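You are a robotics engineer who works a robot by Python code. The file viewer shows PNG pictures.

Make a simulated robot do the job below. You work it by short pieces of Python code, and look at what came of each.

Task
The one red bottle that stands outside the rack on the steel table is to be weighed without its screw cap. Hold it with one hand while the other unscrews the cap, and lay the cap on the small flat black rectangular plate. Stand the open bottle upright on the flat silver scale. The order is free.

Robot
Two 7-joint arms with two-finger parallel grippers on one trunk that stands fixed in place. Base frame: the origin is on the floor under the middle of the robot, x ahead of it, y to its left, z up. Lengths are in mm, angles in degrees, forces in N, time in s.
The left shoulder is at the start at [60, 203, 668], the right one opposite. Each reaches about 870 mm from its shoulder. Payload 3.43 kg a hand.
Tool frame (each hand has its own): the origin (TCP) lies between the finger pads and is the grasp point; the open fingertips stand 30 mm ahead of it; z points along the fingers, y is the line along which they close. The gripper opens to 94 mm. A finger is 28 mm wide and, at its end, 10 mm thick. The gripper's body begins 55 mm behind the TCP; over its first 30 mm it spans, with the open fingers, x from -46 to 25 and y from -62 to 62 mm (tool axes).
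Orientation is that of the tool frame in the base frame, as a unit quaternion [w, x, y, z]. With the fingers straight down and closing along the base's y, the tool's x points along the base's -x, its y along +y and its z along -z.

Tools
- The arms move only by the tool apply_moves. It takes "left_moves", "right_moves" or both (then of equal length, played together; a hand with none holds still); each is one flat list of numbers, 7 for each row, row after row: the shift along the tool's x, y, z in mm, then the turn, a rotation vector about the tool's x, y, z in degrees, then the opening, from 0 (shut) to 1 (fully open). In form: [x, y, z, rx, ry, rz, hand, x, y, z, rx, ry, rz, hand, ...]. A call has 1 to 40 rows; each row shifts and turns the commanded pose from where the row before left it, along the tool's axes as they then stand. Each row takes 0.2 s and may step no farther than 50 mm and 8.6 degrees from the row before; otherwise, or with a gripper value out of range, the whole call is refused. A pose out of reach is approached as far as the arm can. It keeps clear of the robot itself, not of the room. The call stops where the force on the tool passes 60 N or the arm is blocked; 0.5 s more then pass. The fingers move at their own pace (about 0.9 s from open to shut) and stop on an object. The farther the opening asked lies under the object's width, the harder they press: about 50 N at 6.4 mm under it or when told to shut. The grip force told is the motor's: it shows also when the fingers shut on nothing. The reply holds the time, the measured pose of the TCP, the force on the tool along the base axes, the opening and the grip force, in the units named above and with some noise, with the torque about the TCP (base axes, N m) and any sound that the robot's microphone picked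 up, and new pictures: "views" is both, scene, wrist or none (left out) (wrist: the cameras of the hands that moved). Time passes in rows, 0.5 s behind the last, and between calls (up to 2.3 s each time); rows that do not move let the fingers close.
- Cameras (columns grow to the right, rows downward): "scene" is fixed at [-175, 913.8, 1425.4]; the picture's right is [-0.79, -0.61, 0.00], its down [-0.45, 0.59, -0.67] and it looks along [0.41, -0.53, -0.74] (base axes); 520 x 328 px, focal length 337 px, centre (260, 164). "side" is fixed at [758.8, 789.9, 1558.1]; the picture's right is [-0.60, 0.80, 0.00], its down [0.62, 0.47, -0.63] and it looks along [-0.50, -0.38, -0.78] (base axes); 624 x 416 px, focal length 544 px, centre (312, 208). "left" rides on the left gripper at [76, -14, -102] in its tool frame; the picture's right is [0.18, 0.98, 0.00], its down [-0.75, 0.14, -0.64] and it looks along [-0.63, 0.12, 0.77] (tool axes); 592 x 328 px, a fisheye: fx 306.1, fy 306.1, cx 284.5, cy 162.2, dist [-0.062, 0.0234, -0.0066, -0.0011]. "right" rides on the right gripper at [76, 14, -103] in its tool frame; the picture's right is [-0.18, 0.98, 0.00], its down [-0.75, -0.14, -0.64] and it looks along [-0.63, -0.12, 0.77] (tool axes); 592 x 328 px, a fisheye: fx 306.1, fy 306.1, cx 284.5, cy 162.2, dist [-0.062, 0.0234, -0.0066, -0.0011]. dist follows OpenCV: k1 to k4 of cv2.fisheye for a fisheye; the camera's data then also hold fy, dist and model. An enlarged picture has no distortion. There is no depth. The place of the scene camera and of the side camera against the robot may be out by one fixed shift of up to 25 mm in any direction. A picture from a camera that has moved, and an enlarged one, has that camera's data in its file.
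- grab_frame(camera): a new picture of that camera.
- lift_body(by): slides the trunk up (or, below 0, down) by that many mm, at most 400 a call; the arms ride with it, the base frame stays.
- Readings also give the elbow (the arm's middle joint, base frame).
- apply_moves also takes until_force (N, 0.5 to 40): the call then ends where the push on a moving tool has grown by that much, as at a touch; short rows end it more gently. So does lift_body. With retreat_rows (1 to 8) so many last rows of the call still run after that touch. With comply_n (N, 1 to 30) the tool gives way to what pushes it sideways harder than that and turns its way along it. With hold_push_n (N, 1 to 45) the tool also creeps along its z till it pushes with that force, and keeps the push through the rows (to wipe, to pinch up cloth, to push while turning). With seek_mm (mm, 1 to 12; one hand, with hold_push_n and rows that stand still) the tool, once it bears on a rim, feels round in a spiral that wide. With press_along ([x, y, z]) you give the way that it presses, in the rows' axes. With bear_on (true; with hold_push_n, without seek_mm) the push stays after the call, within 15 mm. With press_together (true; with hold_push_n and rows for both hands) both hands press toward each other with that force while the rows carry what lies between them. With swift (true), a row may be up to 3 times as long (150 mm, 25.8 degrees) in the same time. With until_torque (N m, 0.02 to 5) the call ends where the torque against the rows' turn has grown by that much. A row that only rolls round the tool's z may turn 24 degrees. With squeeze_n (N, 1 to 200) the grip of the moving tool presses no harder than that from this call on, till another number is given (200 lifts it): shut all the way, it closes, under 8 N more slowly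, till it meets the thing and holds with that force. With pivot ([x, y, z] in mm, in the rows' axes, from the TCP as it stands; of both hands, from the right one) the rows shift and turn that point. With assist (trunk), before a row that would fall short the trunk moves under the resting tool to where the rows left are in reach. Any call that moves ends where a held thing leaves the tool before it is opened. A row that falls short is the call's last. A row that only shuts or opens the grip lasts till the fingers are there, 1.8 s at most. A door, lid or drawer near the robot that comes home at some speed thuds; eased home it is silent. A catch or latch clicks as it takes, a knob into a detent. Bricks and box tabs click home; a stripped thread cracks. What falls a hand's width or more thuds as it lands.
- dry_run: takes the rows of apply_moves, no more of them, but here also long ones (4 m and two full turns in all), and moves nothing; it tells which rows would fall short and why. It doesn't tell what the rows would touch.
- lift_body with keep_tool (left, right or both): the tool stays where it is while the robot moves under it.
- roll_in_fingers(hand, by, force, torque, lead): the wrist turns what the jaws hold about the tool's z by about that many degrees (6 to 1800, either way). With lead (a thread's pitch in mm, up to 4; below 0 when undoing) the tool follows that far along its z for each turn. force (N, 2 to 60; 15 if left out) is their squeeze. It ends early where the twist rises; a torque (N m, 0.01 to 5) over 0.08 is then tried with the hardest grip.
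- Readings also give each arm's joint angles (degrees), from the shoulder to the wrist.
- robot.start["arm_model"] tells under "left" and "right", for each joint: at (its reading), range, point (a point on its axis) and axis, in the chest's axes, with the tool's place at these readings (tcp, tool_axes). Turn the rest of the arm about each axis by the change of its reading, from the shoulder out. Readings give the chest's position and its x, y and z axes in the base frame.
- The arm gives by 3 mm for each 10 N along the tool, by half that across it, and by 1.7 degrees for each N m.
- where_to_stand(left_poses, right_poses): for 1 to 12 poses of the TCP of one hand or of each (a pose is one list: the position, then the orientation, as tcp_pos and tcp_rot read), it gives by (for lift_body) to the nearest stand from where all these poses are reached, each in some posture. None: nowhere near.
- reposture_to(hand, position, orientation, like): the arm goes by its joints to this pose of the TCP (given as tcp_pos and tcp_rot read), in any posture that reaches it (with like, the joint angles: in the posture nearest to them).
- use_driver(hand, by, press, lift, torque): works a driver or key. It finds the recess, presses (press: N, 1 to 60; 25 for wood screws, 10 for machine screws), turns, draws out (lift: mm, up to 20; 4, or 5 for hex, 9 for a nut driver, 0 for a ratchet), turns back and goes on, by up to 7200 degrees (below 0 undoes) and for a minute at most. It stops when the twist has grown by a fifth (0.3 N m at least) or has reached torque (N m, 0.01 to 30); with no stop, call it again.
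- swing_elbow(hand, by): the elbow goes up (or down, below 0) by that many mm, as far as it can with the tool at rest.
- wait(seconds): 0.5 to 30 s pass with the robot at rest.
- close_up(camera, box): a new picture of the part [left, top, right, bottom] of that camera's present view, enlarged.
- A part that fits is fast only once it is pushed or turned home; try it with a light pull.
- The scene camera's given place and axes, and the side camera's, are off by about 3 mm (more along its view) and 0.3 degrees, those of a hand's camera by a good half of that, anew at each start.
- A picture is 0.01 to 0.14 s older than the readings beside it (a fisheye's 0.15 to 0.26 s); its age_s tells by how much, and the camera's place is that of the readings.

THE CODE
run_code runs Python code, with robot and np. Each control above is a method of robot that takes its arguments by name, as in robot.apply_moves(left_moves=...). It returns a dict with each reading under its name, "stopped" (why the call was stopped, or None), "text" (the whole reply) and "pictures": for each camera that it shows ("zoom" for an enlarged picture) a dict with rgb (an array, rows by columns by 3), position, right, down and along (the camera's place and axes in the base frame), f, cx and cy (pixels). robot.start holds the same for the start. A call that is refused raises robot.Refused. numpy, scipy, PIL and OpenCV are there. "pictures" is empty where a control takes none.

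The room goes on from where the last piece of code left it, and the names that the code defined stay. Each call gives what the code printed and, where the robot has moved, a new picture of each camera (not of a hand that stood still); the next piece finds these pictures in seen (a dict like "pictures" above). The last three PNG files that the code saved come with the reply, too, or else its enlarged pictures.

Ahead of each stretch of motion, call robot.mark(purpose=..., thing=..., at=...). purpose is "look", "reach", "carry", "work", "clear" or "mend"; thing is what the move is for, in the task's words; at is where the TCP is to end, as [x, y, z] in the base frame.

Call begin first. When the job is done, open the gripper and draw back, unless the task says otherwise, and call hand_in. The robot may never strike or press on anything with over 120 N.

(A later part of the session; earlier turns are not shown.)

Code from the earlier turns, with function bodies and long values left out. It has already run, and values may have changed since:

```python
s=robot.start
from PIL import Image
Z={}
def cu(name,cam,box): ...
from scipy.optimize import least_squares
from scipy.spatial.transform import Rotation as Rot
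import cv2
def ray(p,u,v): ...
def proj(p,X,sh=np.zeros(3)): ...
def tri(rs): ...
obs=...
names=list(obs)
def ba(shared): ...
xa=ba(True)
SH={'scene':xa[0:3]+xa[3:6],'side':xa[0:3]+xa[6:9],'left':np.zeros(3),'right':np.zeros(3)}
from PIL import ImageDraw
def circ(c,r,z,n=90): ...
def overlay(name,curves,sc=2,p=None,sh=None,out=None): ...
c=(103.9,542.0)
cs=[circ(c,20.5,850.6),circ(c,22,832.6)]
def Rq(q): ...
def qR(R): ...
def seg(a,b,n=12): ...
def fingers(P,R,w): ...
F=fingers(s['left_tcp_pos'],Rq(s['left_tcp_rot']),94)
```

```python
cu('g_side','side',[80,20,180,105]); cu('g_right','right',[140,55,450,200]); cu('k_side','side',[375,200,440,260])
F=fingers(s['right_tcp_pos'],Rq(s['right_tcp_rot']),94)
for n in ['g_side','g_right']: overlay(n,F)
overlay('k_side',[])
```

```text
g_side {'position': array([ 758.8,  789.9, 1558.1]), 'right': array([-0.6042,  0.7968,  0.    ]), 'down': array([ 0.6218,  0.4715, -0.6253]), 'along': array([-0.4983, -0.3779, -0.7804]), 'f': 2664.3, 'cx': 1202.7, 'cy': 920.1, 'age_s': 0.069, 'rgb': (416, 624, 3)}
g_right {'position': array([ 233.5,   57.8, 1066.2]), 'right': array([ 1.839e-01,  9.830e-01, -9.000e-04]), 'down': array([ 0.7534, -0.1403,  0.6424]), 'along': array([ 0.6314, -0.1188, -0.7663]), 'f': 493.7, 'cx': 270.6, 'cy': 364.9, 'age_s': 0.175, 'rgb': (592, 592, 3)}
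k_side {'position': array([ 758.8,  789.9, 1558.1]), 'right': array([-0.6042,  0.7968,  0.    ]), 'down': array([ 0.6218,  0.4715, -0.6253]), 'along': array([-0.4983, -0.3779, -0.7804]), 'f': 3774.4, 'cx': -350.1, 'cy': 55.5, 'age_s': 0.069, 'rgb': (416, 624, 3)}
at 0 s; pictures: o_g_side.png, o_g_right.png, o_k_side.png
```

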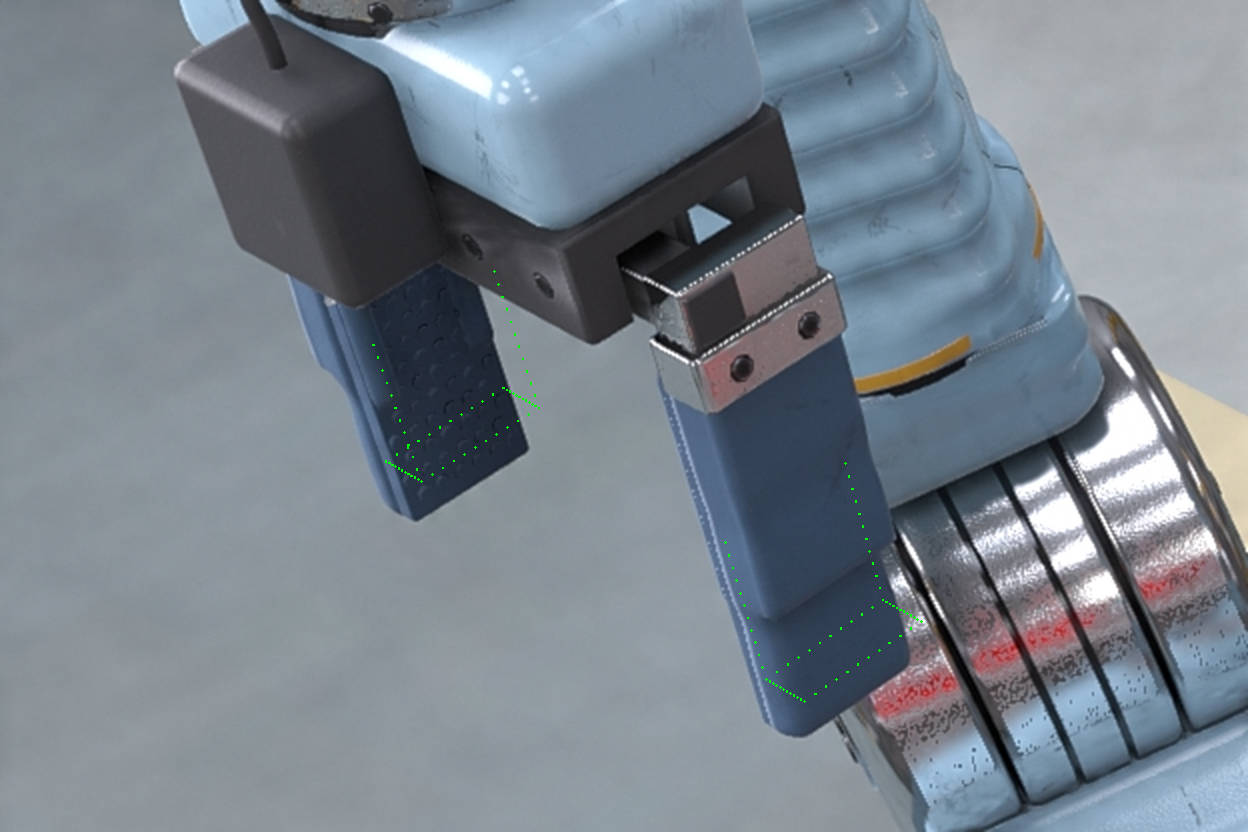

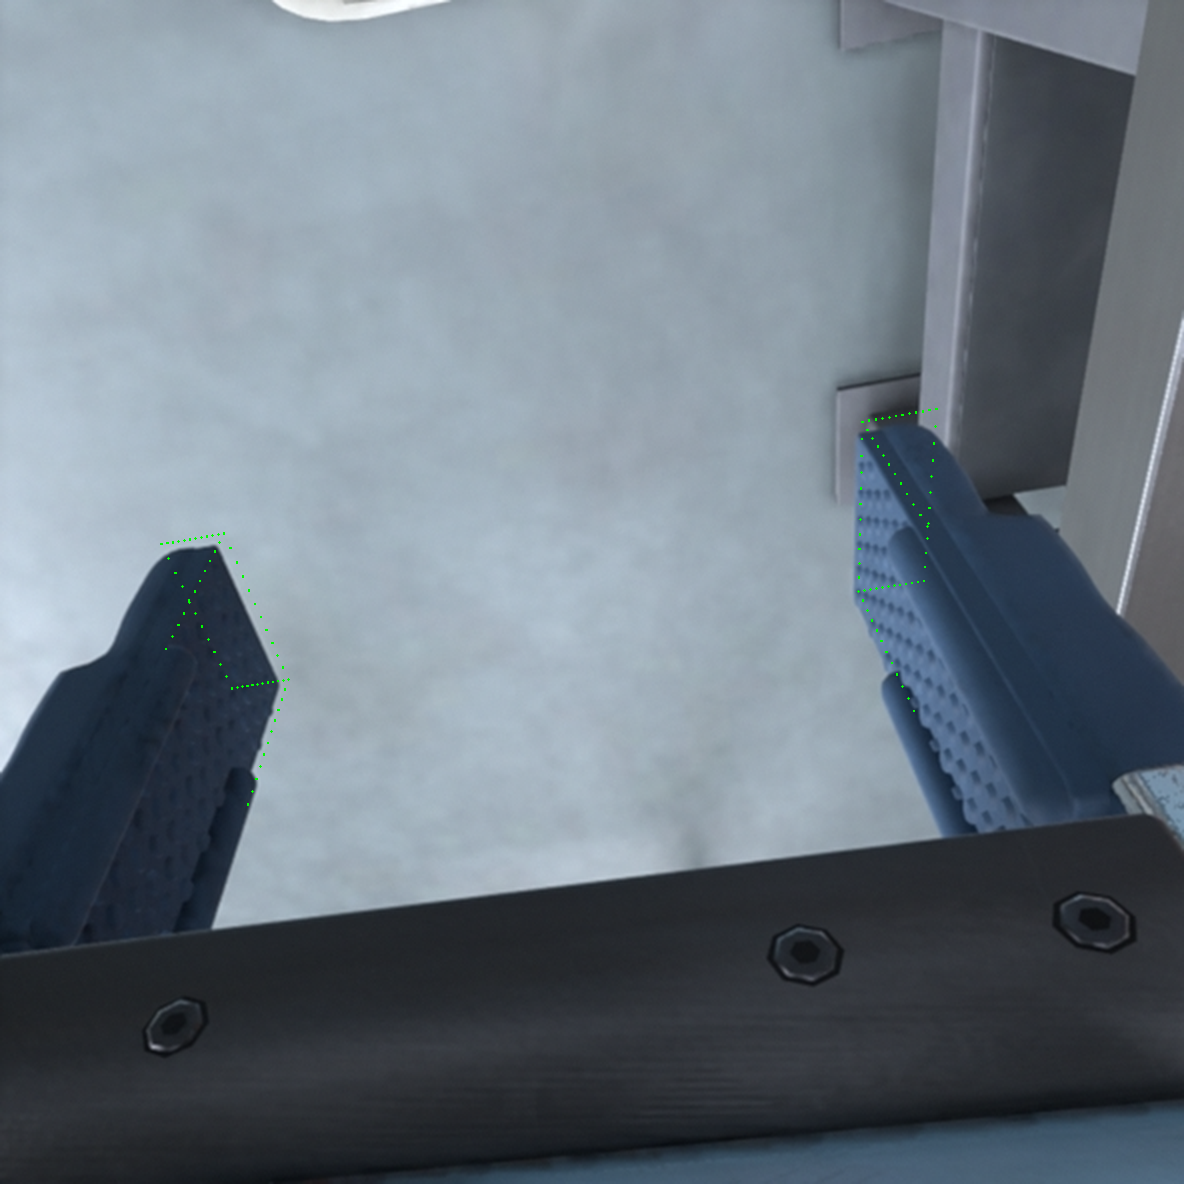

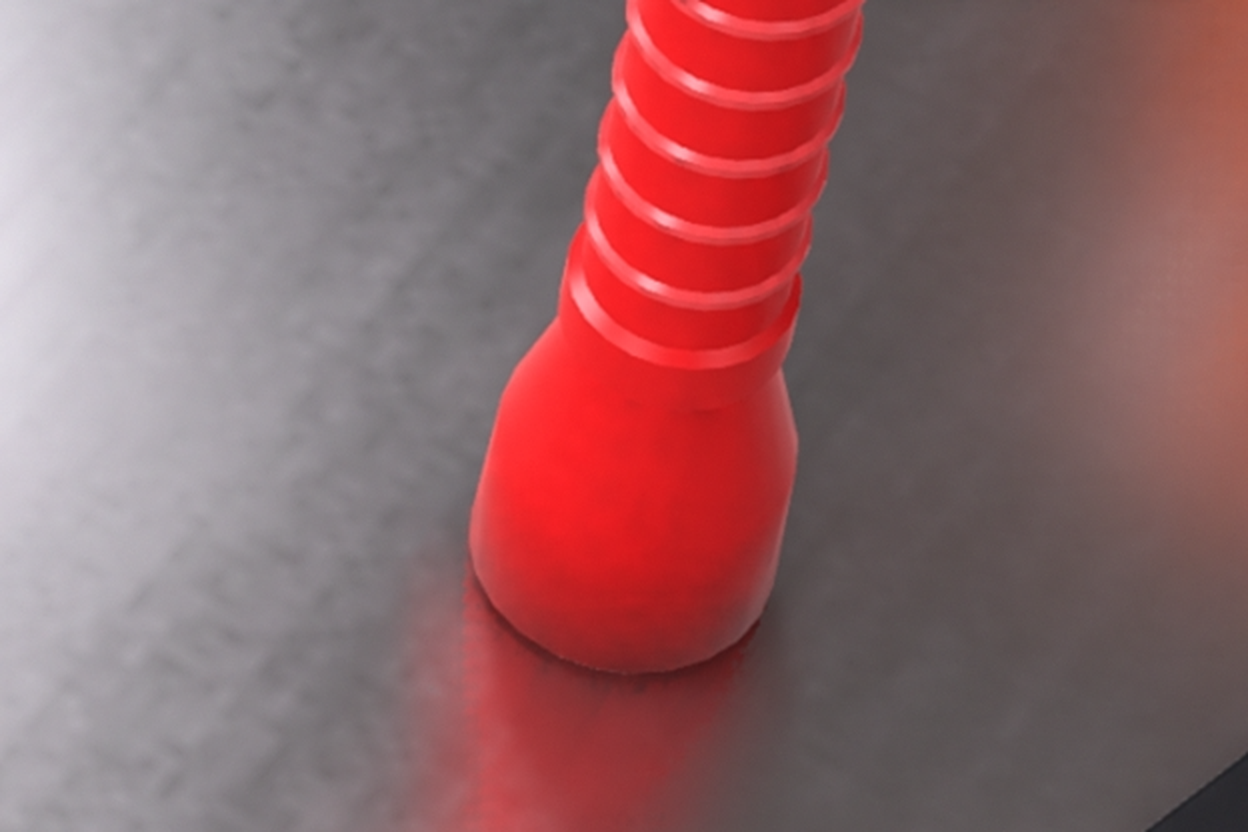

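```python
# fingertip observations: (pic, hand, sx, sy, u, v) at 2x
fo=[('f_side','left',-1,-1,291,495),('f_side','left',1,-1,372,417),('f_side','left',-1,1,769,718),
('f_scene','left',-1,-1,584,239),('f_scene','left',1,-1,680,288),
('f_left','left',1,-1,277,433),('f_left','left',-1,-1,279,592),('f_left','left',1,1,924,545),('f_left','left',-1,1,861,682),
('g_side','right',-1,-1,416,521),('g_side','right',1,-1,528,449),('g_side','right',-1,1,765,721),
('g_right','right',1,-1,217,545),('g_right','right',-1,-1,280,685),('g_right','right',1,1,859,434),('g_right','right',-1,1,855,598)]
obs['cap']={'c_scene':(512/2,235/2),'c_side':(626/2,262.5/2),'c_left':(556/2,695/2)}
cams=['scene','side','left','right']
def camfix(p,dx,dr):
    # dx, dr in the camera's own axes
    B=np.stack([p['right'],p['down'],p['along']],1); B2=B@Rot.from_rotvec(np.radians(dr)).as_matrix()
    q=dict(p); q['position']=p['position']+B@dx; q['right'],q['down'],q['along']=B2.T; return q
def unpack(x):
    C={c:(x[3+6*i:6+6*i],x[6+6*i:9+6*i]) for i,c in enumerate(cams)}
    return x[:3],C
def fixed(p,cam,x):
    sh,C=unpack(x); q=camfix(p,*C[cam])
    if cam in('scene','side'): q['position']=q['position']+sh
    return q
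names=list(obs)
def f(x):
    sh,C=unpack(x); r=list(sh/12)
    for c in cams:
        k=1 if c in('scene','side') else .6
        r+=list(C[c][0]/(np.array([2,2,3.5])*k))+list(C[c][1]/(.22*k))
    w,g,l=x[27:30]; r+=[(w-13.5)/1,(g-47.2)/.5,(l-30)/.6]
    PP={n:fixed(Z[n],n.split('_')[1],x) for n in Z}
    for n,h,sx,sy,u,v in fo:
        X=Rq(s[h+'_tcp_rot']).apply([sx*w,sy*g,l])+s[h+'_tcp_pos']
        o,d=ray(PP[n],u/2,v/2); r+=list(np.cross(X-o,d)/(.3 if n.endswith(h) else .6))
    P={k:x[30+3*i:33+3*i] for i,k in enumerate(names)}
    for k in names:
        for n,uv in obs[k].items():
            o,d=ray(PP[n],*uv); r+=list(np.cross(P[k]-o,d)/.7)
    zs=np.array([P[k][2] for k in 'ABCD']); r+=list((zs-zs.mean())/.5)
    zs=np.array([P[k][2] for k in ['d1','d2','d3','d4','hex']]); r+=list((zs-zs.mean())/.5)
    r+=[(P['bolt1'][2]-P['bolt2'][2])/.5]
    return r
x0=np.concatenate([np.zeros(27),[13.5,47,30],xa[9:]])
res=least_squares(f,x0); XC=res.x
cov=np.linalg.inv(res.jac.T@res.jac); sd=np.sqrt(np.diag(cov))
np.set_printoptions(suppress=True,precision=2,linewidth=160)
print(res.cost,unpack(XC),XC[27:30])
PT={k:XC[30+3*i:33+3*i] for i,k in enumerate(names)}
for i,k in enumerate(names): print(k,PT[k],sd[30+3*i:33+3*i])
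```

```text
26.138547407081287 (array([-7.48, -6.63, -8.34]), {'scene': (array([-1.55, -0.87,  3.5 ]), array([ 0.11, -0.04, -0.08])), 'side': (array([ 1.38, -1.46,  3.43]), array([ 0.28, -0.04,  0.04])), 'left': (array([-1.47, -1.21, -1.66]), array([ 0.11,  0.06, -0.02])), 'right': (array([ 0.67, -1.04, -1.58]), array([-0.03,  0.07,  0.05]))}) [13.49 47.83 29.82]
cap [ 99.31 539.2  855.84] [0.54 0.5  0.91]
A [165.   612.8  630.67] [0.64 0.64 1.12]
B [ 50.24 640.94 630.08] [0.67 0.69 1.14]
C [ 69.75 716.69 630.61] [0.7  0.77 1.14]
D [183.74 687.93 630.47] [0.68 0.71 1.12]
bolt1 [ 31.1  638.64 625.02] [0.69 0.7  1.17]
bolt2 [309.77 638.5  624.88] [0.73 0.66 1.15]
T [656.15 504.21 640.66] [1.28 0.99 1.54]
d1 [668.41 478.73 639.28] [1.19 0.99 1.34]
d2 [665.48 418.37 639.35] [1.17 0.96 1.34]
d3 [643.28 419.75 638.64] [0.86 0.81 1.3 ]
d4 [644.84 480.7  638.87] [1.15 0.97 1.33]
hex [480.16 449.65 639.19] [0.72 0.72 1.25]
at 0 s; pictures: none, as the robot has not moved
```

```python
def FP(name): return fixed(Z[name],name.split('_')[1],XC)
def onz(p,u,v,z):
    o,d=ray(p,u,v); return o+d*(z-o[2])/d[2]
for c_ in cams: Z['w_'+c_]=s['pictures'][c_]
print('table corners')
print(tri([ray(FP('w_scene'),795/2,467/2),ray(FP('w_side'),776/2,243/2)]))
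print(tri([ray(FP('s_scene'),200,2),ray(FP('w_scene'),152,95.5)])[1], onz(FP('s_scene'),200,2,622))
print('scale outline')
for uv in [(107,180),(120,158),(240,81),(262,78),(420,171),(424,185),(295,285),(275,292),(255,284)]: print(onz(FP('s_scene'),*uv,639))
for uv in [(315,90),(355,84),(560,232),(566,270),(462,400),(50,372)]: print('side',onz(FP('s_side'),*uv,639))
print('rack bar tip',tri([ray(FP('w_scene'),181/2,319/2),ray(FP('w_side'),904/2,683/2)]))
print('rack foot',onz(FP('w_scene'),243/2,458/2,625),onz(FP('w_scene'),110/2,568/2,625))
print('rack cap',tri([ray(FP('w_scene'),155/2,344/2),ray(FP('w_side'),907/2,778/2)]))
c=PT['cap'][:2]
cs=[circ(c,19.5,855.5),circ(c,20,838.8),circ(c,16,815),circ(c,16,750),circ(c,17,690),circ(c,24.5,650),circ(c,22,622)]
for n in ['b_side','b_scene','c_side']: overlay(n,cs,p=FP(n),sh=np.zeros(3))
```

```text
table corners
(array([-184.78,  313.13,  624.01]), [np.float64(0.1), np.float64(0.1)])
[np.float64(0.0), np.float64(0.0)] [815.85 315.66 622.  ]
scale outline
[666.91 531.38 639.  ]
[679.95 508.31 639.  ]
[677.62 381.74 639.  ]
[665.56 367.24 639.  ]
[473.54 368.1  639.  ]
[459.45 378.02 639.  ]
[460.44 516.58 639.  ]
[467.03 530.66 639.  ]
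[485.12 534.41 639.  ]
side [477.73 366.45 639.  ]
side [462.33 380.97 639.  ]
side [460.92 518.97 639.  ]
side [474.58 533.65 639.  ]
side [554.49 533.87 639.  ]
side [663.86 367.49 639.  ]
rack bar tip (array([395.88, 741.4 , 897.05]), [np.float64(1.5), np.float64(1.5)])
rack foot [407.85 755.4  625.  ] [408.23 946.58 625.  ]
rack cap (array([430.95, 769.66, 856.19]), [np.float64(0.4), np.float64(0.4)])
at 0 s; pictures: o_b_side.png, o_b_scene.png, o_c_side.png
```

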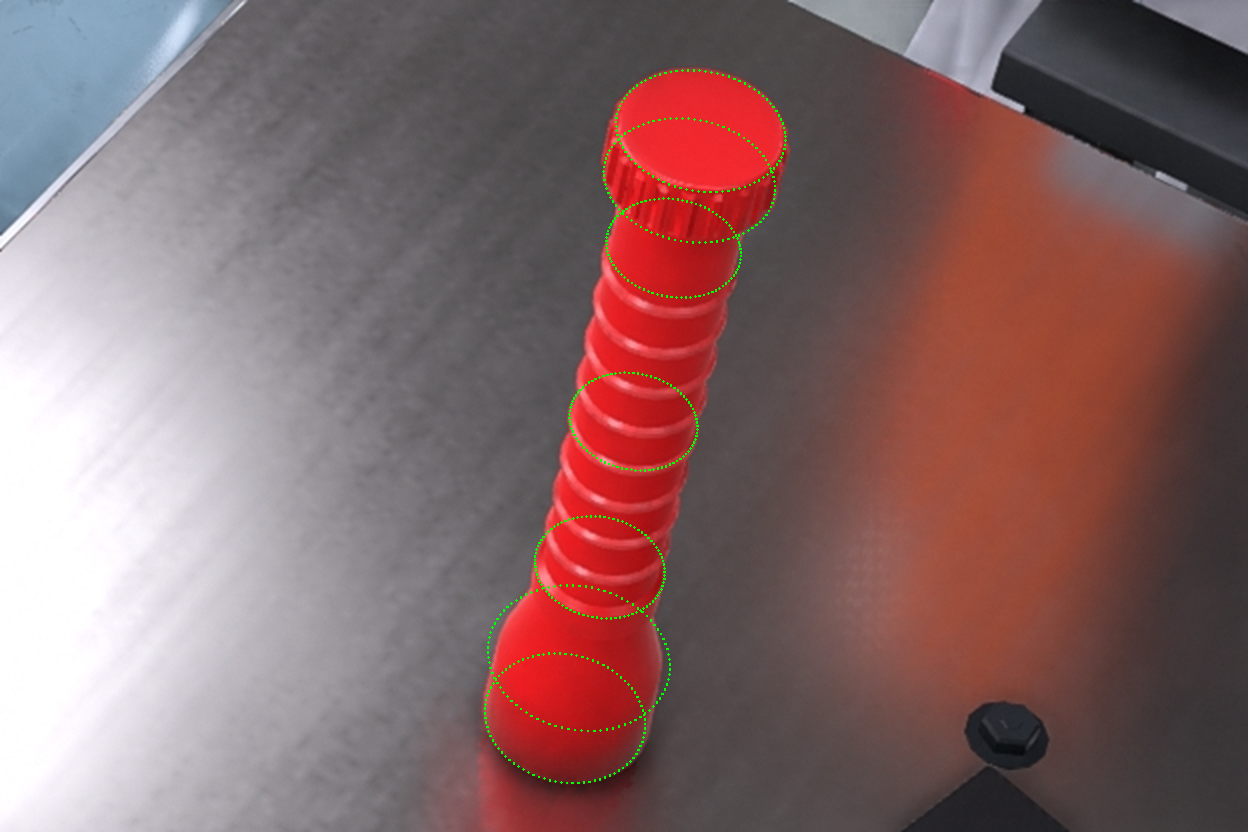

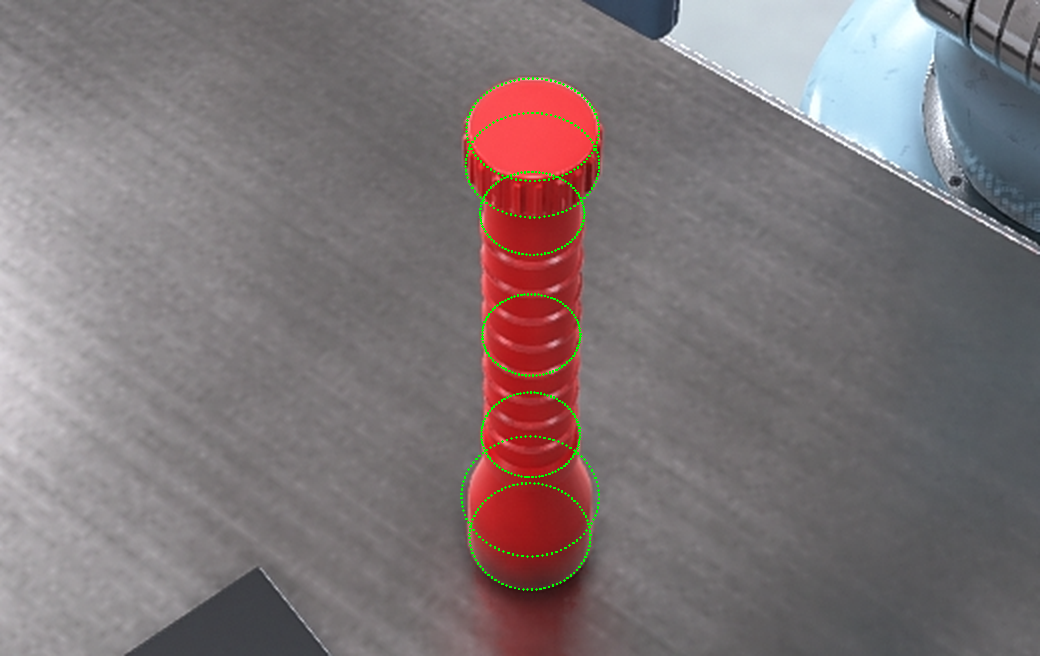

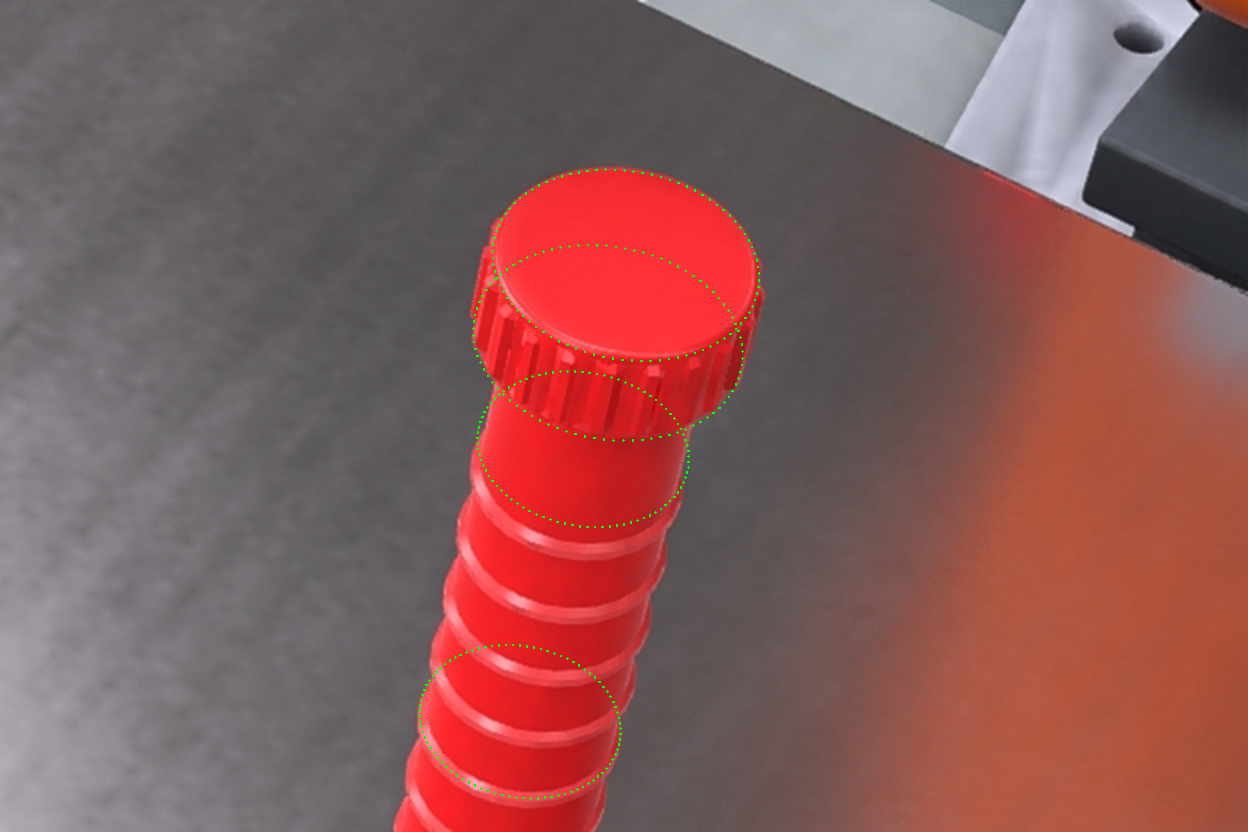

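```python
from scipy.spatial.transform import Slerp
AM=s['arm_model']
def fk(hand,q,st=None):
    st=st or ST
    m=AM[hand]; pts=np.array(m['point']+[m['tcp']],float); ax=np.array(m['axis'],float); T=np.array(m['tool_axes'],float)
    for i in range(7):
        R=Rot.from_rotvec(ax[i]/np.linalg.norm(ax[i])*np.radians(q[i]-m['at'][i]))
        pts[i+1:]=R.apply(pts[i+1:]-pts[i])+pts[i]
        if i<6: ax[i+1:]=R.apply(ax[i+1:])
        T=R.apply(T)
    Cx=np.array(st['chest axes']).T
    return pts@Cx.T+st['chest position'],Rot.from_matrix(Cx@T.T),ax@Cx.T
ST=dict(s)
def Rside(yaw,pitch=0):
    y,p=np.radians([yaw,pitch]); z=np.array([np.cos(y)*np.cos(p),np.sin(y)*np.cos(p),-np.sin(p)])
    x=np.array([np.cos(y)*np.sin(p),np.sin(y)*np.sin(p),np.cos(p)]); return Rot.from_matrix(np.stack([x,np.cross(z,x),z],1))
def Rdown(xyaw):
    y=np.radians(xyaw); x=np.array([np.cos(y),np.sin(y),0]); z=np.array([0,0,-1.]); return Rot.from_matrix(np.stack([x,np.cross(z,x),z],1))
def pose(h): return np.array(ST[h+'_tcp_pos'],float),Rq(ST[h+'_tcp_rot'])
def rows_from(P,R,path):
    out=[]
    for p,r,g in path:
        out+=list(R.inv().apply(np.asarray(p)-P))+list(np.degrees((R.inv()*r).as_rotvec()))+[g]
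        P,R=np.asarray(p,float),r
    return [float(v) for v in out]
def chk(rows):
    a=np.array(rows).reshape(-1,7); return len(a),np.linalg.norm(a[:,:3],axis=1).max().round(1),np.linalg.norm(a[:,3:6],axis=1).max().round(1)
def ik(hand,q,P,R):
    q=np.array(q,float); rg=np.array(AM[hand]['range'])
    for _ in range(60):
        pts,Rc,ax=fk(hand,q); e=np.concatenate([(P-pts[-1])/300,(R*Rc.inv()).as_rotvec()])
        if np.linalg.norm(e)<1e-4: break
        J=np.concatenate([np.cross(ax,pts[-1]-pts[:7])/300,ax],1).T
        q=np.clip(q+np.degrees(J.T@np.linalg.solve(J@J.T+1e-3*np.eye(6),e)),rg[:,0],rg[:,1])
    return q,np.linalg.norm(e)
BX=np.array([99.5,539.4])
for yaw in (115,125,135,140):
    R=Rside(yaw); P=np.array([*BX,760.])
    print(yaw,robot.where_to_stand(right_poses=[list(map(float,P))+qR(R),[560.,450.,777.]+qR(Rside(55))])['text'])
    P0,R0=pose('right')
    pre=P-R.apply([0,0,90])
    rows=rows_from(P0,R0,[(np.array([260,380,820.]),Rside(yaw-10,15),1),(pre,R,1),(P,R,1)])
    print(robot.dry_run(right_moves=rows)['text'])
```

```text
115 by: 0.0
every row is in reach
125 by: 0.0
every row is in reach
135 by: None
every row is in reach
140 by: None
every row is in reach
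at 0 s; pictures: scene, side
```

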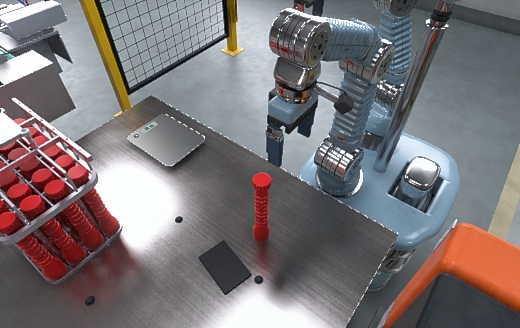

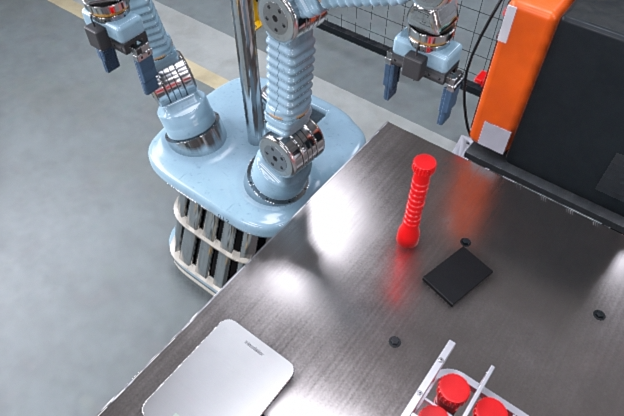

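```python
def ease(n):
    # trapezoid-like speed profile
    t=(np.arange(n)+.5)/n; v=np.minimum(1,np.minimum(t,1-t)/.22); v=np.sin(v*np.pi/2); return np.cumsum(v)/v.sum()
def slerp(R0,R1,u): return R0*Rot.from_rotvec((R0.inv()*R1).as_rotvec()*u)
def bez(pts,u):
    p=[np.asarray(a,float) for a in pts]
    while len(p)>1: p=[a+(b-a)*u for a,b in zip(p[:-1],p[1:])]
    return p[0]
def segdist(A,B):
    a=np.concatenate([seg(p,q,15) for p,q in zip(A[:-1],A[1:])]); b=np.concatenate([seg(p,q,15) for p,q in zip(B[:-1],B[1:])])
    return np.linalg.norm(a[:,None]-b[None],axis=2).min()
def sim(pl,pr):
    ql,qr=ST['left_joint angles'],ST['right_joint angles']
    for a,b in zip(pl,pr):
        ql,el=ik('left',ql,a[0],a[1]); qr,er=ik('right',qr,b[0],b[1])
        L=fk('left',ql)[0]; Rr=fk('right',qr)[0]
        print('R',b[0].round(),'elb',Rr[3].round(),'wr',Rr[5].round(),qr.round(),'%.3f'%er,'| L',a[0].round(),ql[[5,6]].round(),'%.3f'%el,'d',round(segdist(L[1:],Rr[1:])))
GZ=755.; YAW=127
RG=Rside(YAW); PG=np.array([*BX,GZ]); PRE=PG-RG.apply([0,0,70])
P0,R0=pose('right'); W0=P0-R0.apply([0,0,205]); W1=PRE-RG.apply([0,0,205])
N=18; U=ease(N)
pr=[]
for u in U:
    R=slerp(R0,RG,u); p=bez([P0,P0+[0,190,-50],PRE-RG.apply([0,0,130])+[0,0,25],PRE],u); pr.append((p,R,1.0))
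PL0,RL0=pose('left'); XY0=103
PLA=np.array([*BX,912.])
pl=[(bez([PL0,[*BX,PL0[2]],PLA],u),slerp(RL0,Rdown(XY0),u),1-0.25*u) for u in U]
sim(pl,pr)
rl,rr=rows_from(PL0,RL0,pl),rows_from(P0,R0,pr); print(chk(rl),chk(rr))
ext_l=[(np.array([*BX,872.]),Rdown(XY0),.75)]+[(np.array([*BX,872.]),Rdown(XY0+a),.4) for a in range(20,341,20)]
ext_r=[(PG,RG,1)]*len(ext_l)
print(robot.dry_run(left_moves=rows_from(PL0,RL0,pl+ext_l),right_moves=rows_from(P0,R0,pr+ext_r))['text'])
```

```text
R [310.  52. 961.] elb [ 143. -162. 1001.] wr [ 314.   50. 1166.] [-63.  24.  -9.  58.  -7. 115.  53.] 0.001 | L [ 68. 490. 962.] [112. -87.] 0.000 d 301
R [310.  73. 955.] elb [ 152. -148.  997.] wr [ 324.   65. 1160.] [-63.  27.  -8.  55.  -3. 115.  56.] 0.002 | L [ 70. 494. 962.] [112. -89.] 0.000 d 292
R [307. 103. 945.] elb [ 163. -129.  989.] wr [ 338.   87. 1147.] [-62.  31.  -8.  52.   2. 114.  61.] 0.000 | L [ 73. 499. 961.] [112. -93.] 0.000 d 279
R [303. 138. 932.] elb [ 175. -110.  981.] wr [ 351.  110. 1129.] [-61.  35.  -7.  51.   9. 113.  66.] 0.000 | L [ 77. 505. 960.] [112. -96.] 0.000 d 265
R [296. 172. 917.] elb [184. -96. 972.] wr [ 362.  132. 1107.] [-60.  38.  -6.  50.  15. 109.  70.] 0.000 | L [ 80. 510. 959.] [ 112. -100.] 0.000 d 252
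R [288. 204. 901.] elb [190. -85. 965.] wr [ 369.  153. 1082.] [-59.  40.  -5.  51.  21. 105.  74.] 0.000 | L [ 84. 515. 957.] [ 112. -104.] 0.000 d 241
R [279. 236. 884.] elb [196. -76. 959.] wr [ 373.  172. 1054.] [-59.  42.  -4.  54.  26.  99.  77.] 0.000 | L [ 86. 519. 955.] [ 111. -109.] 0.000 d 231
R [268. 267. 867.] elb [200. -68. 954.] wr [ 374.  190. 1024.] [-59.  44.  -3.  57.  31.  93.  79.] 0.000 | L [ 89. 523. 952.] [ 111. -113.] 0.000 d 225
R [255. 296. 850.] elb [204. -60. 948.] wr [373. 207. 992.] [-58.  46.  -1.  60.  36.  87.  80.] 0.000 | L [ 91. 527. 949.] [ 110. -117.] 0.000 d 222
R [242. 325. 833.] elb [207. -52. 942.] wr [368. 223. 959.] [-58.  47.   1.  63.  41.  80.  80.] 0.000 | L [ 93. 530. 946.] [ 110. -121.] 0.000 d 222
R [228. 352. 817.] elb [211. -44. 935.] wr [359. 238. 926.] [-58.  49.   3.  67.  47.  73.  79.] 0.000 | L [ 95. 533. 942.] [ 109. -126.] 0.000 d 226
R [213. 378. 802.] elb [216. -34. 927.] wr [348. 253. 892.] [-57.  52.   6.  69.  52.  67.  76.] 0.000 | L [ 97. 535. 937.] [ 108. -130.] 0.000 d 233
R [198. 403. 788.] elb [220. -24. 917.] wr [335. 268. 859.] [-57.  54.   9.  72.  59.  61.  73.] 0.000 | L [ 98. 537. 933.] [ 107. -135.] 0.000 d 221
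R [182. 427. 776.] elb [226. -13. 904.] wr [318. 282. 828.] [-56.  57.  13.  74.  66.  56.  69.] 0.000 | L [ 99. 538. 927.] [ 106. -139.] 0.000 d 205
R [167. 449. 766.] elb [232.  -1. 890.] wr [300. 297. 798.] [-55.  60.  17.  75.  73.  51.  64.] 0.000 | L [ 99. 539. 922.] [ 105. -144.] 0.000 d 192
R [153. 468. 760.] elb [236.  10. 876.] wr [282. 309. 775.] [-55.  64.  20.  75.  79.  47.  58.] 0.000 | L [ 99. 539. 917.] [ 104. -148.] 0.000 d 181
R [145. 479. 756.] elb [239.  18. 865.] wr [270. 317. 760.] [-55.  66.  23.  75.  84.  45.  54.] 0.000 | L [ 99. 539. 913.] [ 104. -150.] 0.000 d 174
R [142. 483. 755.] elb [239.  20. 862.] wr [265. 320. 755.] [-55.  67.  24.  75.  86.  45.  53.] 0.000 | L [100. 539. 912.] [ 103. -151.] 0.000 d 172
(18, np.float64(6.8), np.float64(5.1)) (18, np.float64(37.8), np.float64(6.7))
every row is in reach
at 0 s; pictures: scene, side
```

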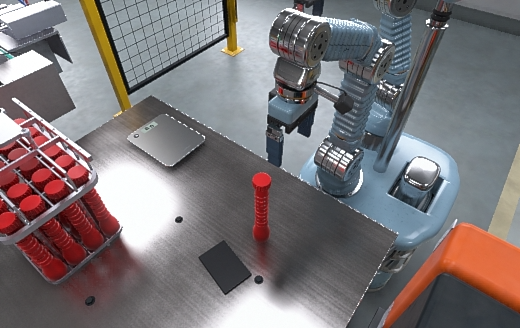

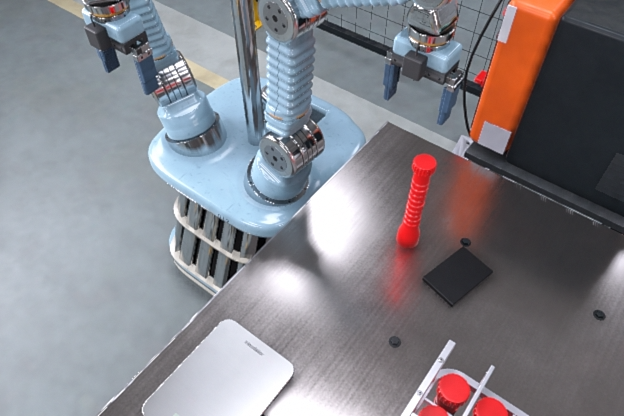

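```python
XY0=92
pl=[(bez([PL0,[*BX,PL0[2]],PLA],u),slerp(RL0,Rdown(XY0),u),1-0.3*u) for u in U]
pr=[(p,R,1-0.25*u) for (p,R,g),u in zip(pr,U)]
def go(pl=None,pr=None,**kw):
    global ST
    a={}
    if pl is not None: a['left_moves']=rows_from(*pose('left'),pl)
    if pr is not None: a['right_moves']=rows_from(*pose('right'),pr)
    return mv(**a,**kw)
def mv(**kw):
    r=robot.apply_moves(**kw); ST.update({k:v for k,v in r.items() if k!='pictures'}); print(r['text']); return r
d=robot.dry_run(left_moves=rows_from(PL0,RL0,pl),right_moves=rows_from(P0,R0,pr))['text']; print(d)
if 'every row' in d:
    robot.mark(purpose='reach',thing='red bottle',at=[float(v) for v in PG])
    r=go(pl,pr)
```

```text
every row is in reach
t: 4.9
left_tcp_pos: [100.2, 539.1, 913.0]
left_tcp_rot: [0.001, 0.696, 0.718, -0.001]
left_ft_force: [0.0, 0.2, 0.2]
left_wrist_torque: [-0.04, -0.03, -0.02]
left_grip_width: 66.0
left_grip_force: 0.1
left_joint angles: [60.0, -20.0, -7.9, 76.0, -10.4, 104.7, -160.5]
left_elbow: [11.9, 251.3, 1004.6]
right_tcp_pos: [138.7, 481.2, 757.2]
right_tcp_rot: [-0.632, 0.317, 0.634, 0.314]
right_ft_force: [-0.6, -0.1, 0.5]
right_wrist_torque: [0.02, 0.0, 0.0]
right_grip_width: 70.4
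right_grip_force: 0.0
right_joint angles: [-56.5, 64.8, 20.7, 76.3, 88.5, 46.4, 52.7]
right_elbow: [228.2, 17.8, 871.5]
left joints allow a turn about the tool's z of: [20.0, -360.0]
right joints allow a turn about the tool's z of: [120.0, -220.0]
trunk travel left (down, up): [-223.0, 27.0]
chest position: [0.4, 1.8, 665.3]
chest axes: [[1.0, 0.0, -0.001], [0.0, 1.0, -0.0024], [0.001, 0.0024, 1.0]]
at 5 s; pictures: scene, right, left, side
```

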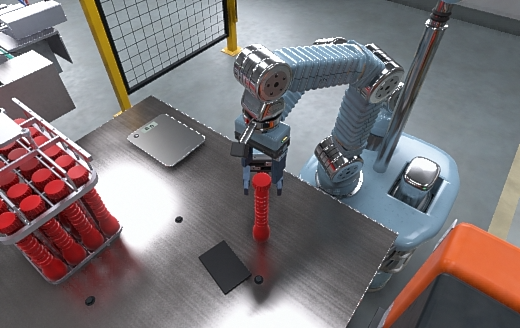

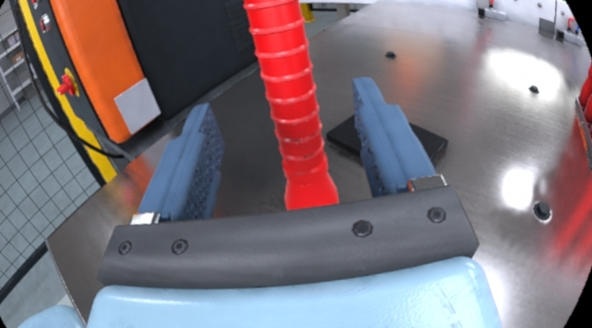

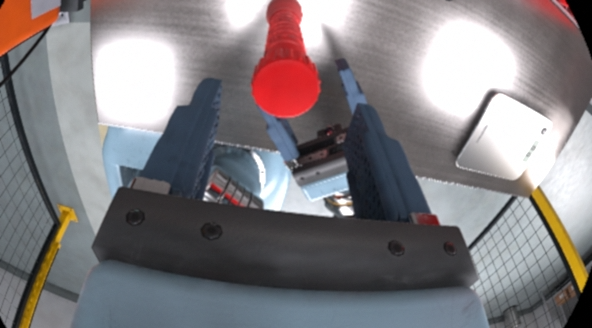

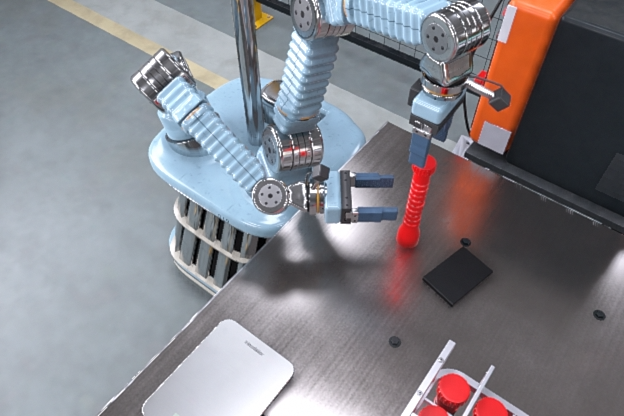

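```python
cu('h_left','left',[190,0,380,150]); cu('h_right','right',[170,0,420,230])
r=robot.grab_frame(camera='right'); print(r['text'])
c=BX
cs=[circ(c,19.5,855.5),circ(c,20,839.3)]
overlay('h_left',cs+fingers(*pose('left'),ST['left_grip_width']+1.6),p=FP('h_left'),sh=np.zeros(3))
cs=[circ(c,16,z) for z in (815,785,755,725,695)]
overlay('h_right',cs+fingers(*pose('right'),ST['right_grip_width']+1.6),p=FP('h_right'),sh=np.zeros(3))
```

```text
h_left {'position': array([  83. ,  616.3, 1014.5]), 'right': array([ 0.98,  0.21, -0.  ]), 'down': array([ 0.16, -0.75,  0.64]), 'along': array([ 0.14, -0.63, -0.77]), 'f': 808.0, 'cx': 294.0, 'cy': 564.7, 'age_s': 0.255, 'rgb': (592, 592, 3)}
h_right {'position': array([212.4, 409.2, 833.4]), 'right': array([ 0.78,  0.59, -0.18]), 'down': array([ 0.28, -0.6 , -0.75]), 'along': array([-0.55,  0.54, -0.63]), 'f': 591.3, 'cx': 266.6, 'cy': 417.7, 'age_s': 0.188, 'rgb': (592, 592, 3)}
taken
at 5 s; pictures: h_right.png, o_h_left.png, o_h_right.png
```

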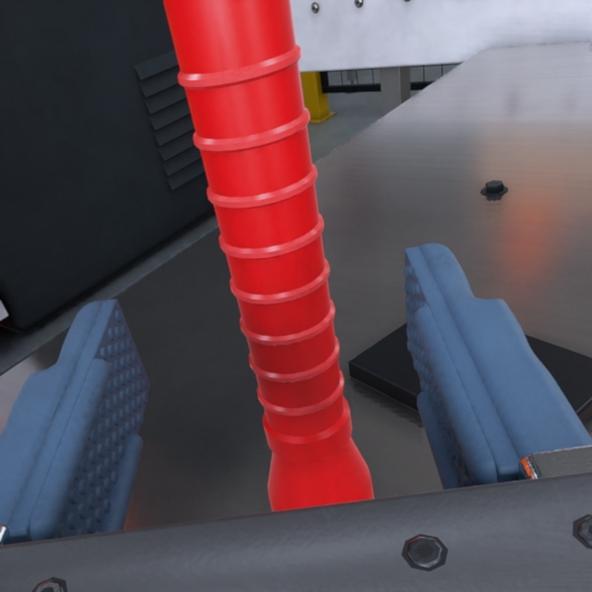

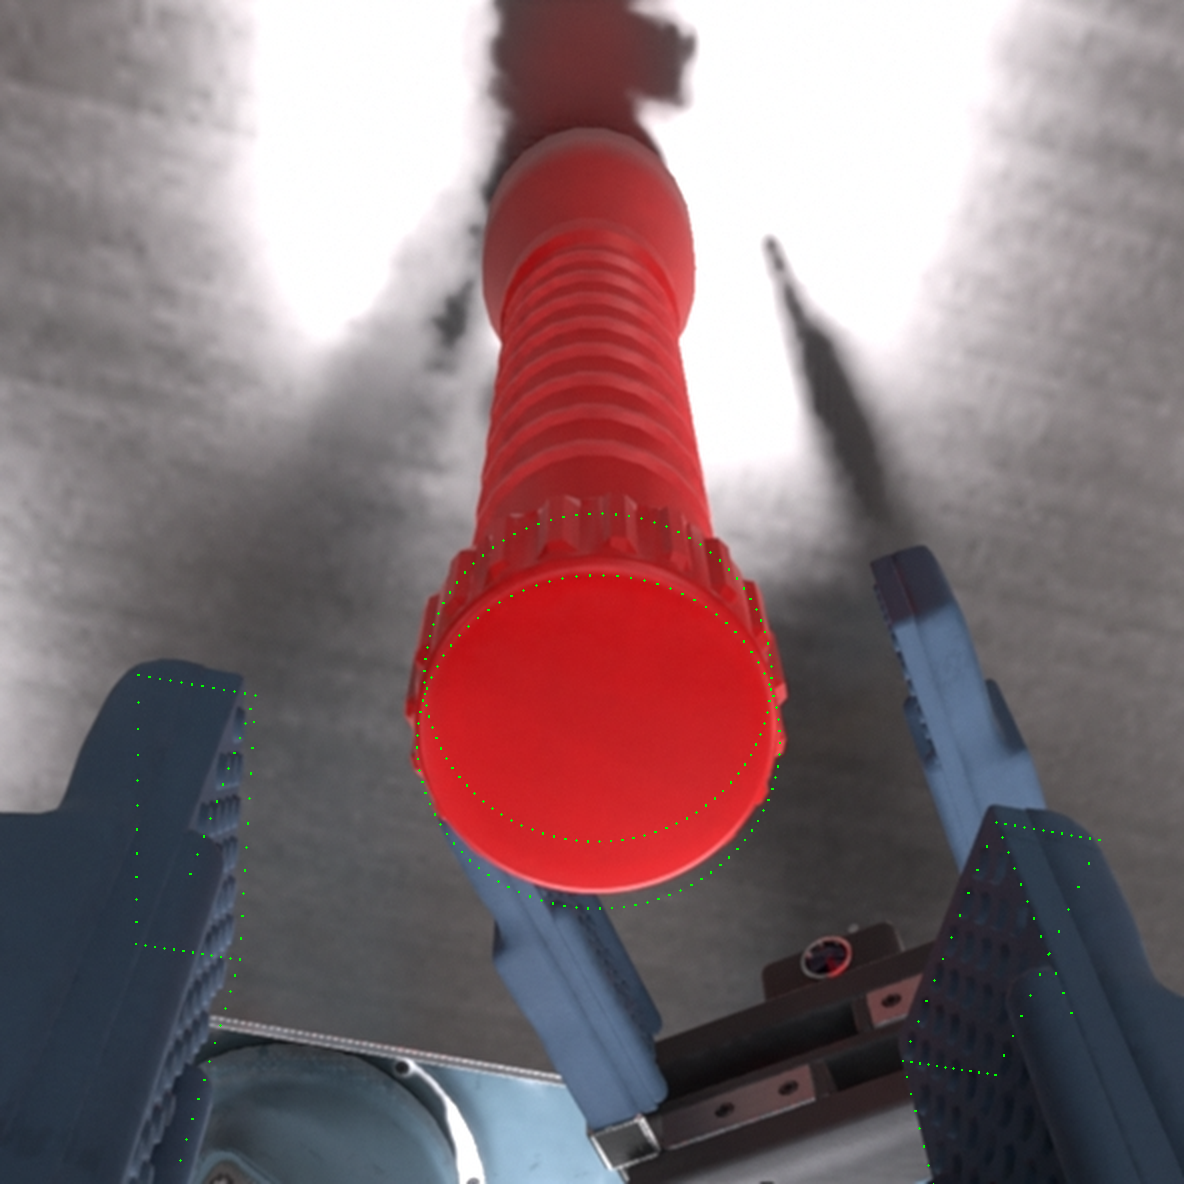

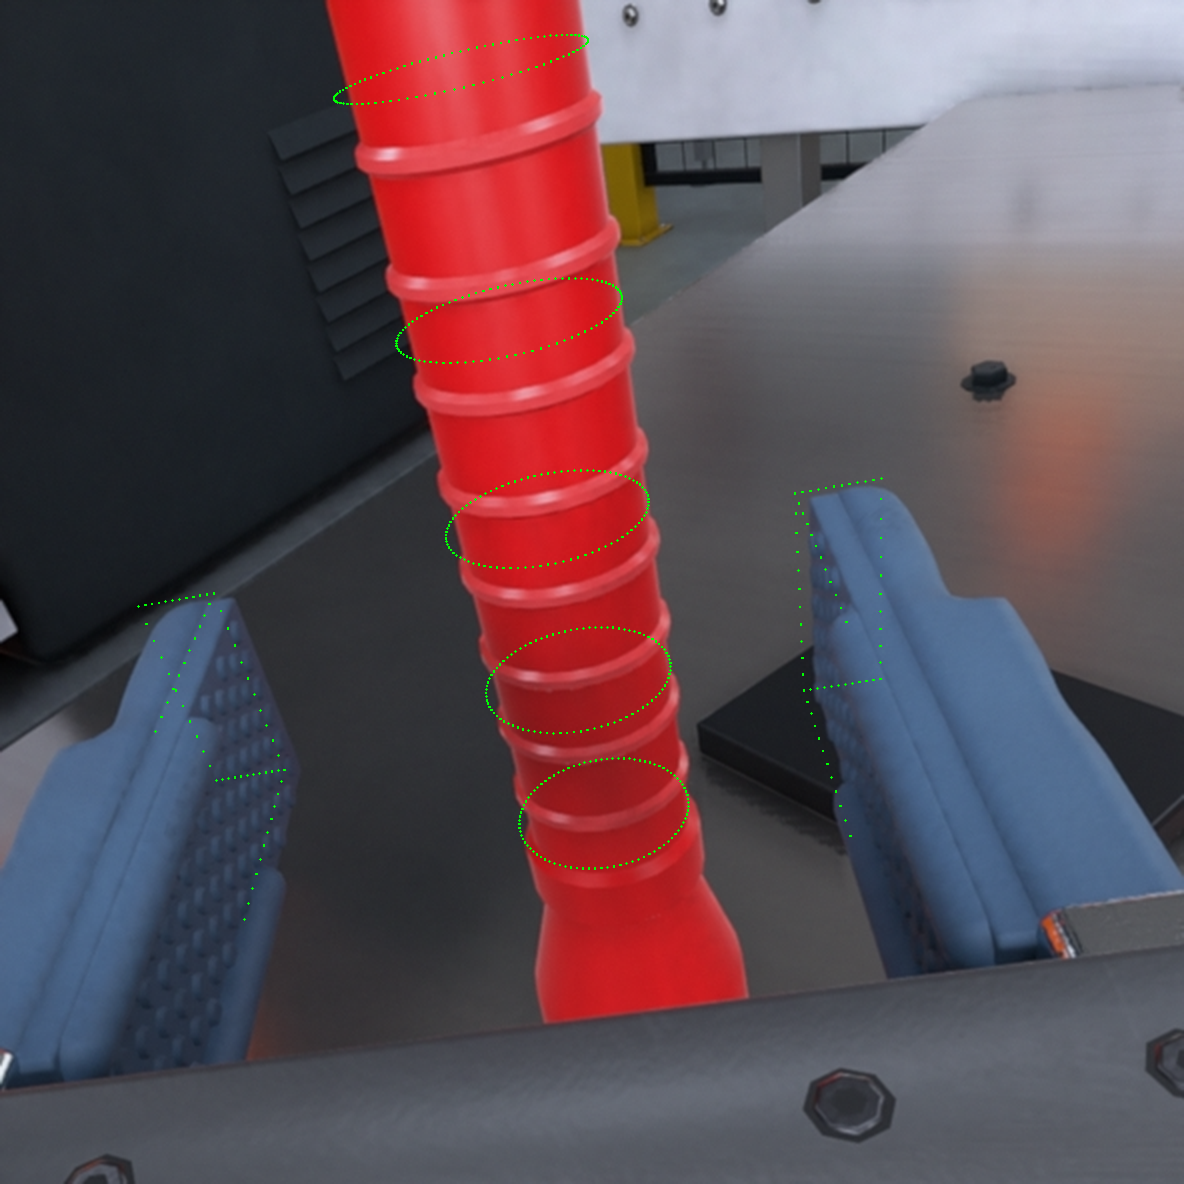

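```python
def rd(t=.5):
    r=robot.wait(seconds=t); ST.update({k:v for k,v in r.items() if k!='pictures'}); print(r['text']); return r
rd()
cu('i_left','left',[190,0,380,150]); cu('i_right','right',[300,30,460,190]); cu('j_left','left',[440,75,570,195])
for n in ['i_left','i_right','j_left']: overlay(n,[],sh=np.zeros(3))
```

```text
t: 5.4
left_tcp_pos: [100.2, 539.1, 912.9]
left_tcp_rot: [0.001, 0.696, 0.718, -0.001]
left_ft_force: [-0.7, -1.0, 0.3]
left_mean force: [-0.2, -0.02, -0.11]
left_wrist_torque: [0.01, -0.02, -0.01]
left_grip_width: 66.0
left_grip_force: 0.1
left_joint angles: [60.0, -20.0, -7.9, 76.1, -10.4, 104.7, -160.5]
left_elbow: [11.9, 251.3, 1004.6]
right_tcp_pos: [138.8, 481.2, 757.3]
right_tcp_rot: [-0.632, 0.317, 0.634, 0.314]
right_ft_force: [0.4, -0.2, -1.0]
right_mean force: [-0.1, -0.07, 0.38]
right_wrist_torque: [0.01, -0.01, -0.03]
right_grip_width: 70.4
right_grip_force: 0.0
right_joint angles: [-56.5, 64.8, 20.7, 76.3, 88.5, 46.4, 52.7]
right_elbow: [228.2, 17.8, 871.5]
trunk travel left (down, up): [-223.0, 27.0]
chest position: [0.4, 1.8, 665.3]
chest axes: [[1.0, 0.0, -0.001], [0.0, 1.0, -0.0023], [0.001, 0.0023, 1.0]]
i_left {'position': array([  83. ,  616.4, 1014.4]), 'right': array([ 0.98,  0.21, -0.  ]), 'down': array([ 0.16, -0.75,  0.64]), 'along': array([ 0.14, -0.63, -0.77]), 'f': 808.0, 'cx': 294.0, 'cy': 564.7, 'age_s': 0.23, 'rgb': (592, 592, 3)}
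i_right {'position': array([212.4, 409.1, 833.5]), 'right': array([ 0.78,  0.59, -0.18]), 'down': array([ 0.28, -0.6 , -0.75]), 'along': array([-0.55,  0.54, -0.63]), 'f': 875.8, 'cx': -44.8, 'cy': 489.7, 'age_s': 0.197, 'rgb': (592, 592, 3)}
j_left {'position': array([  83. ,  616.4, 1014.4]), 'right': array([ 0.98,  0.21, -0.  ]), 'down': array([ 0.16, -0.75,  0.64]), 'along': array([ 0.14, -0.63, -0.77]), 'f': 589.2, 'cx': -335.3, 'cy': 387.0, 'age_s': 0.23, 'rgb': (592, 592, 3)}
at 5 s; pictures: scene, right, side, o_i_left.png, o_i_right.png, o_j_left.png
```

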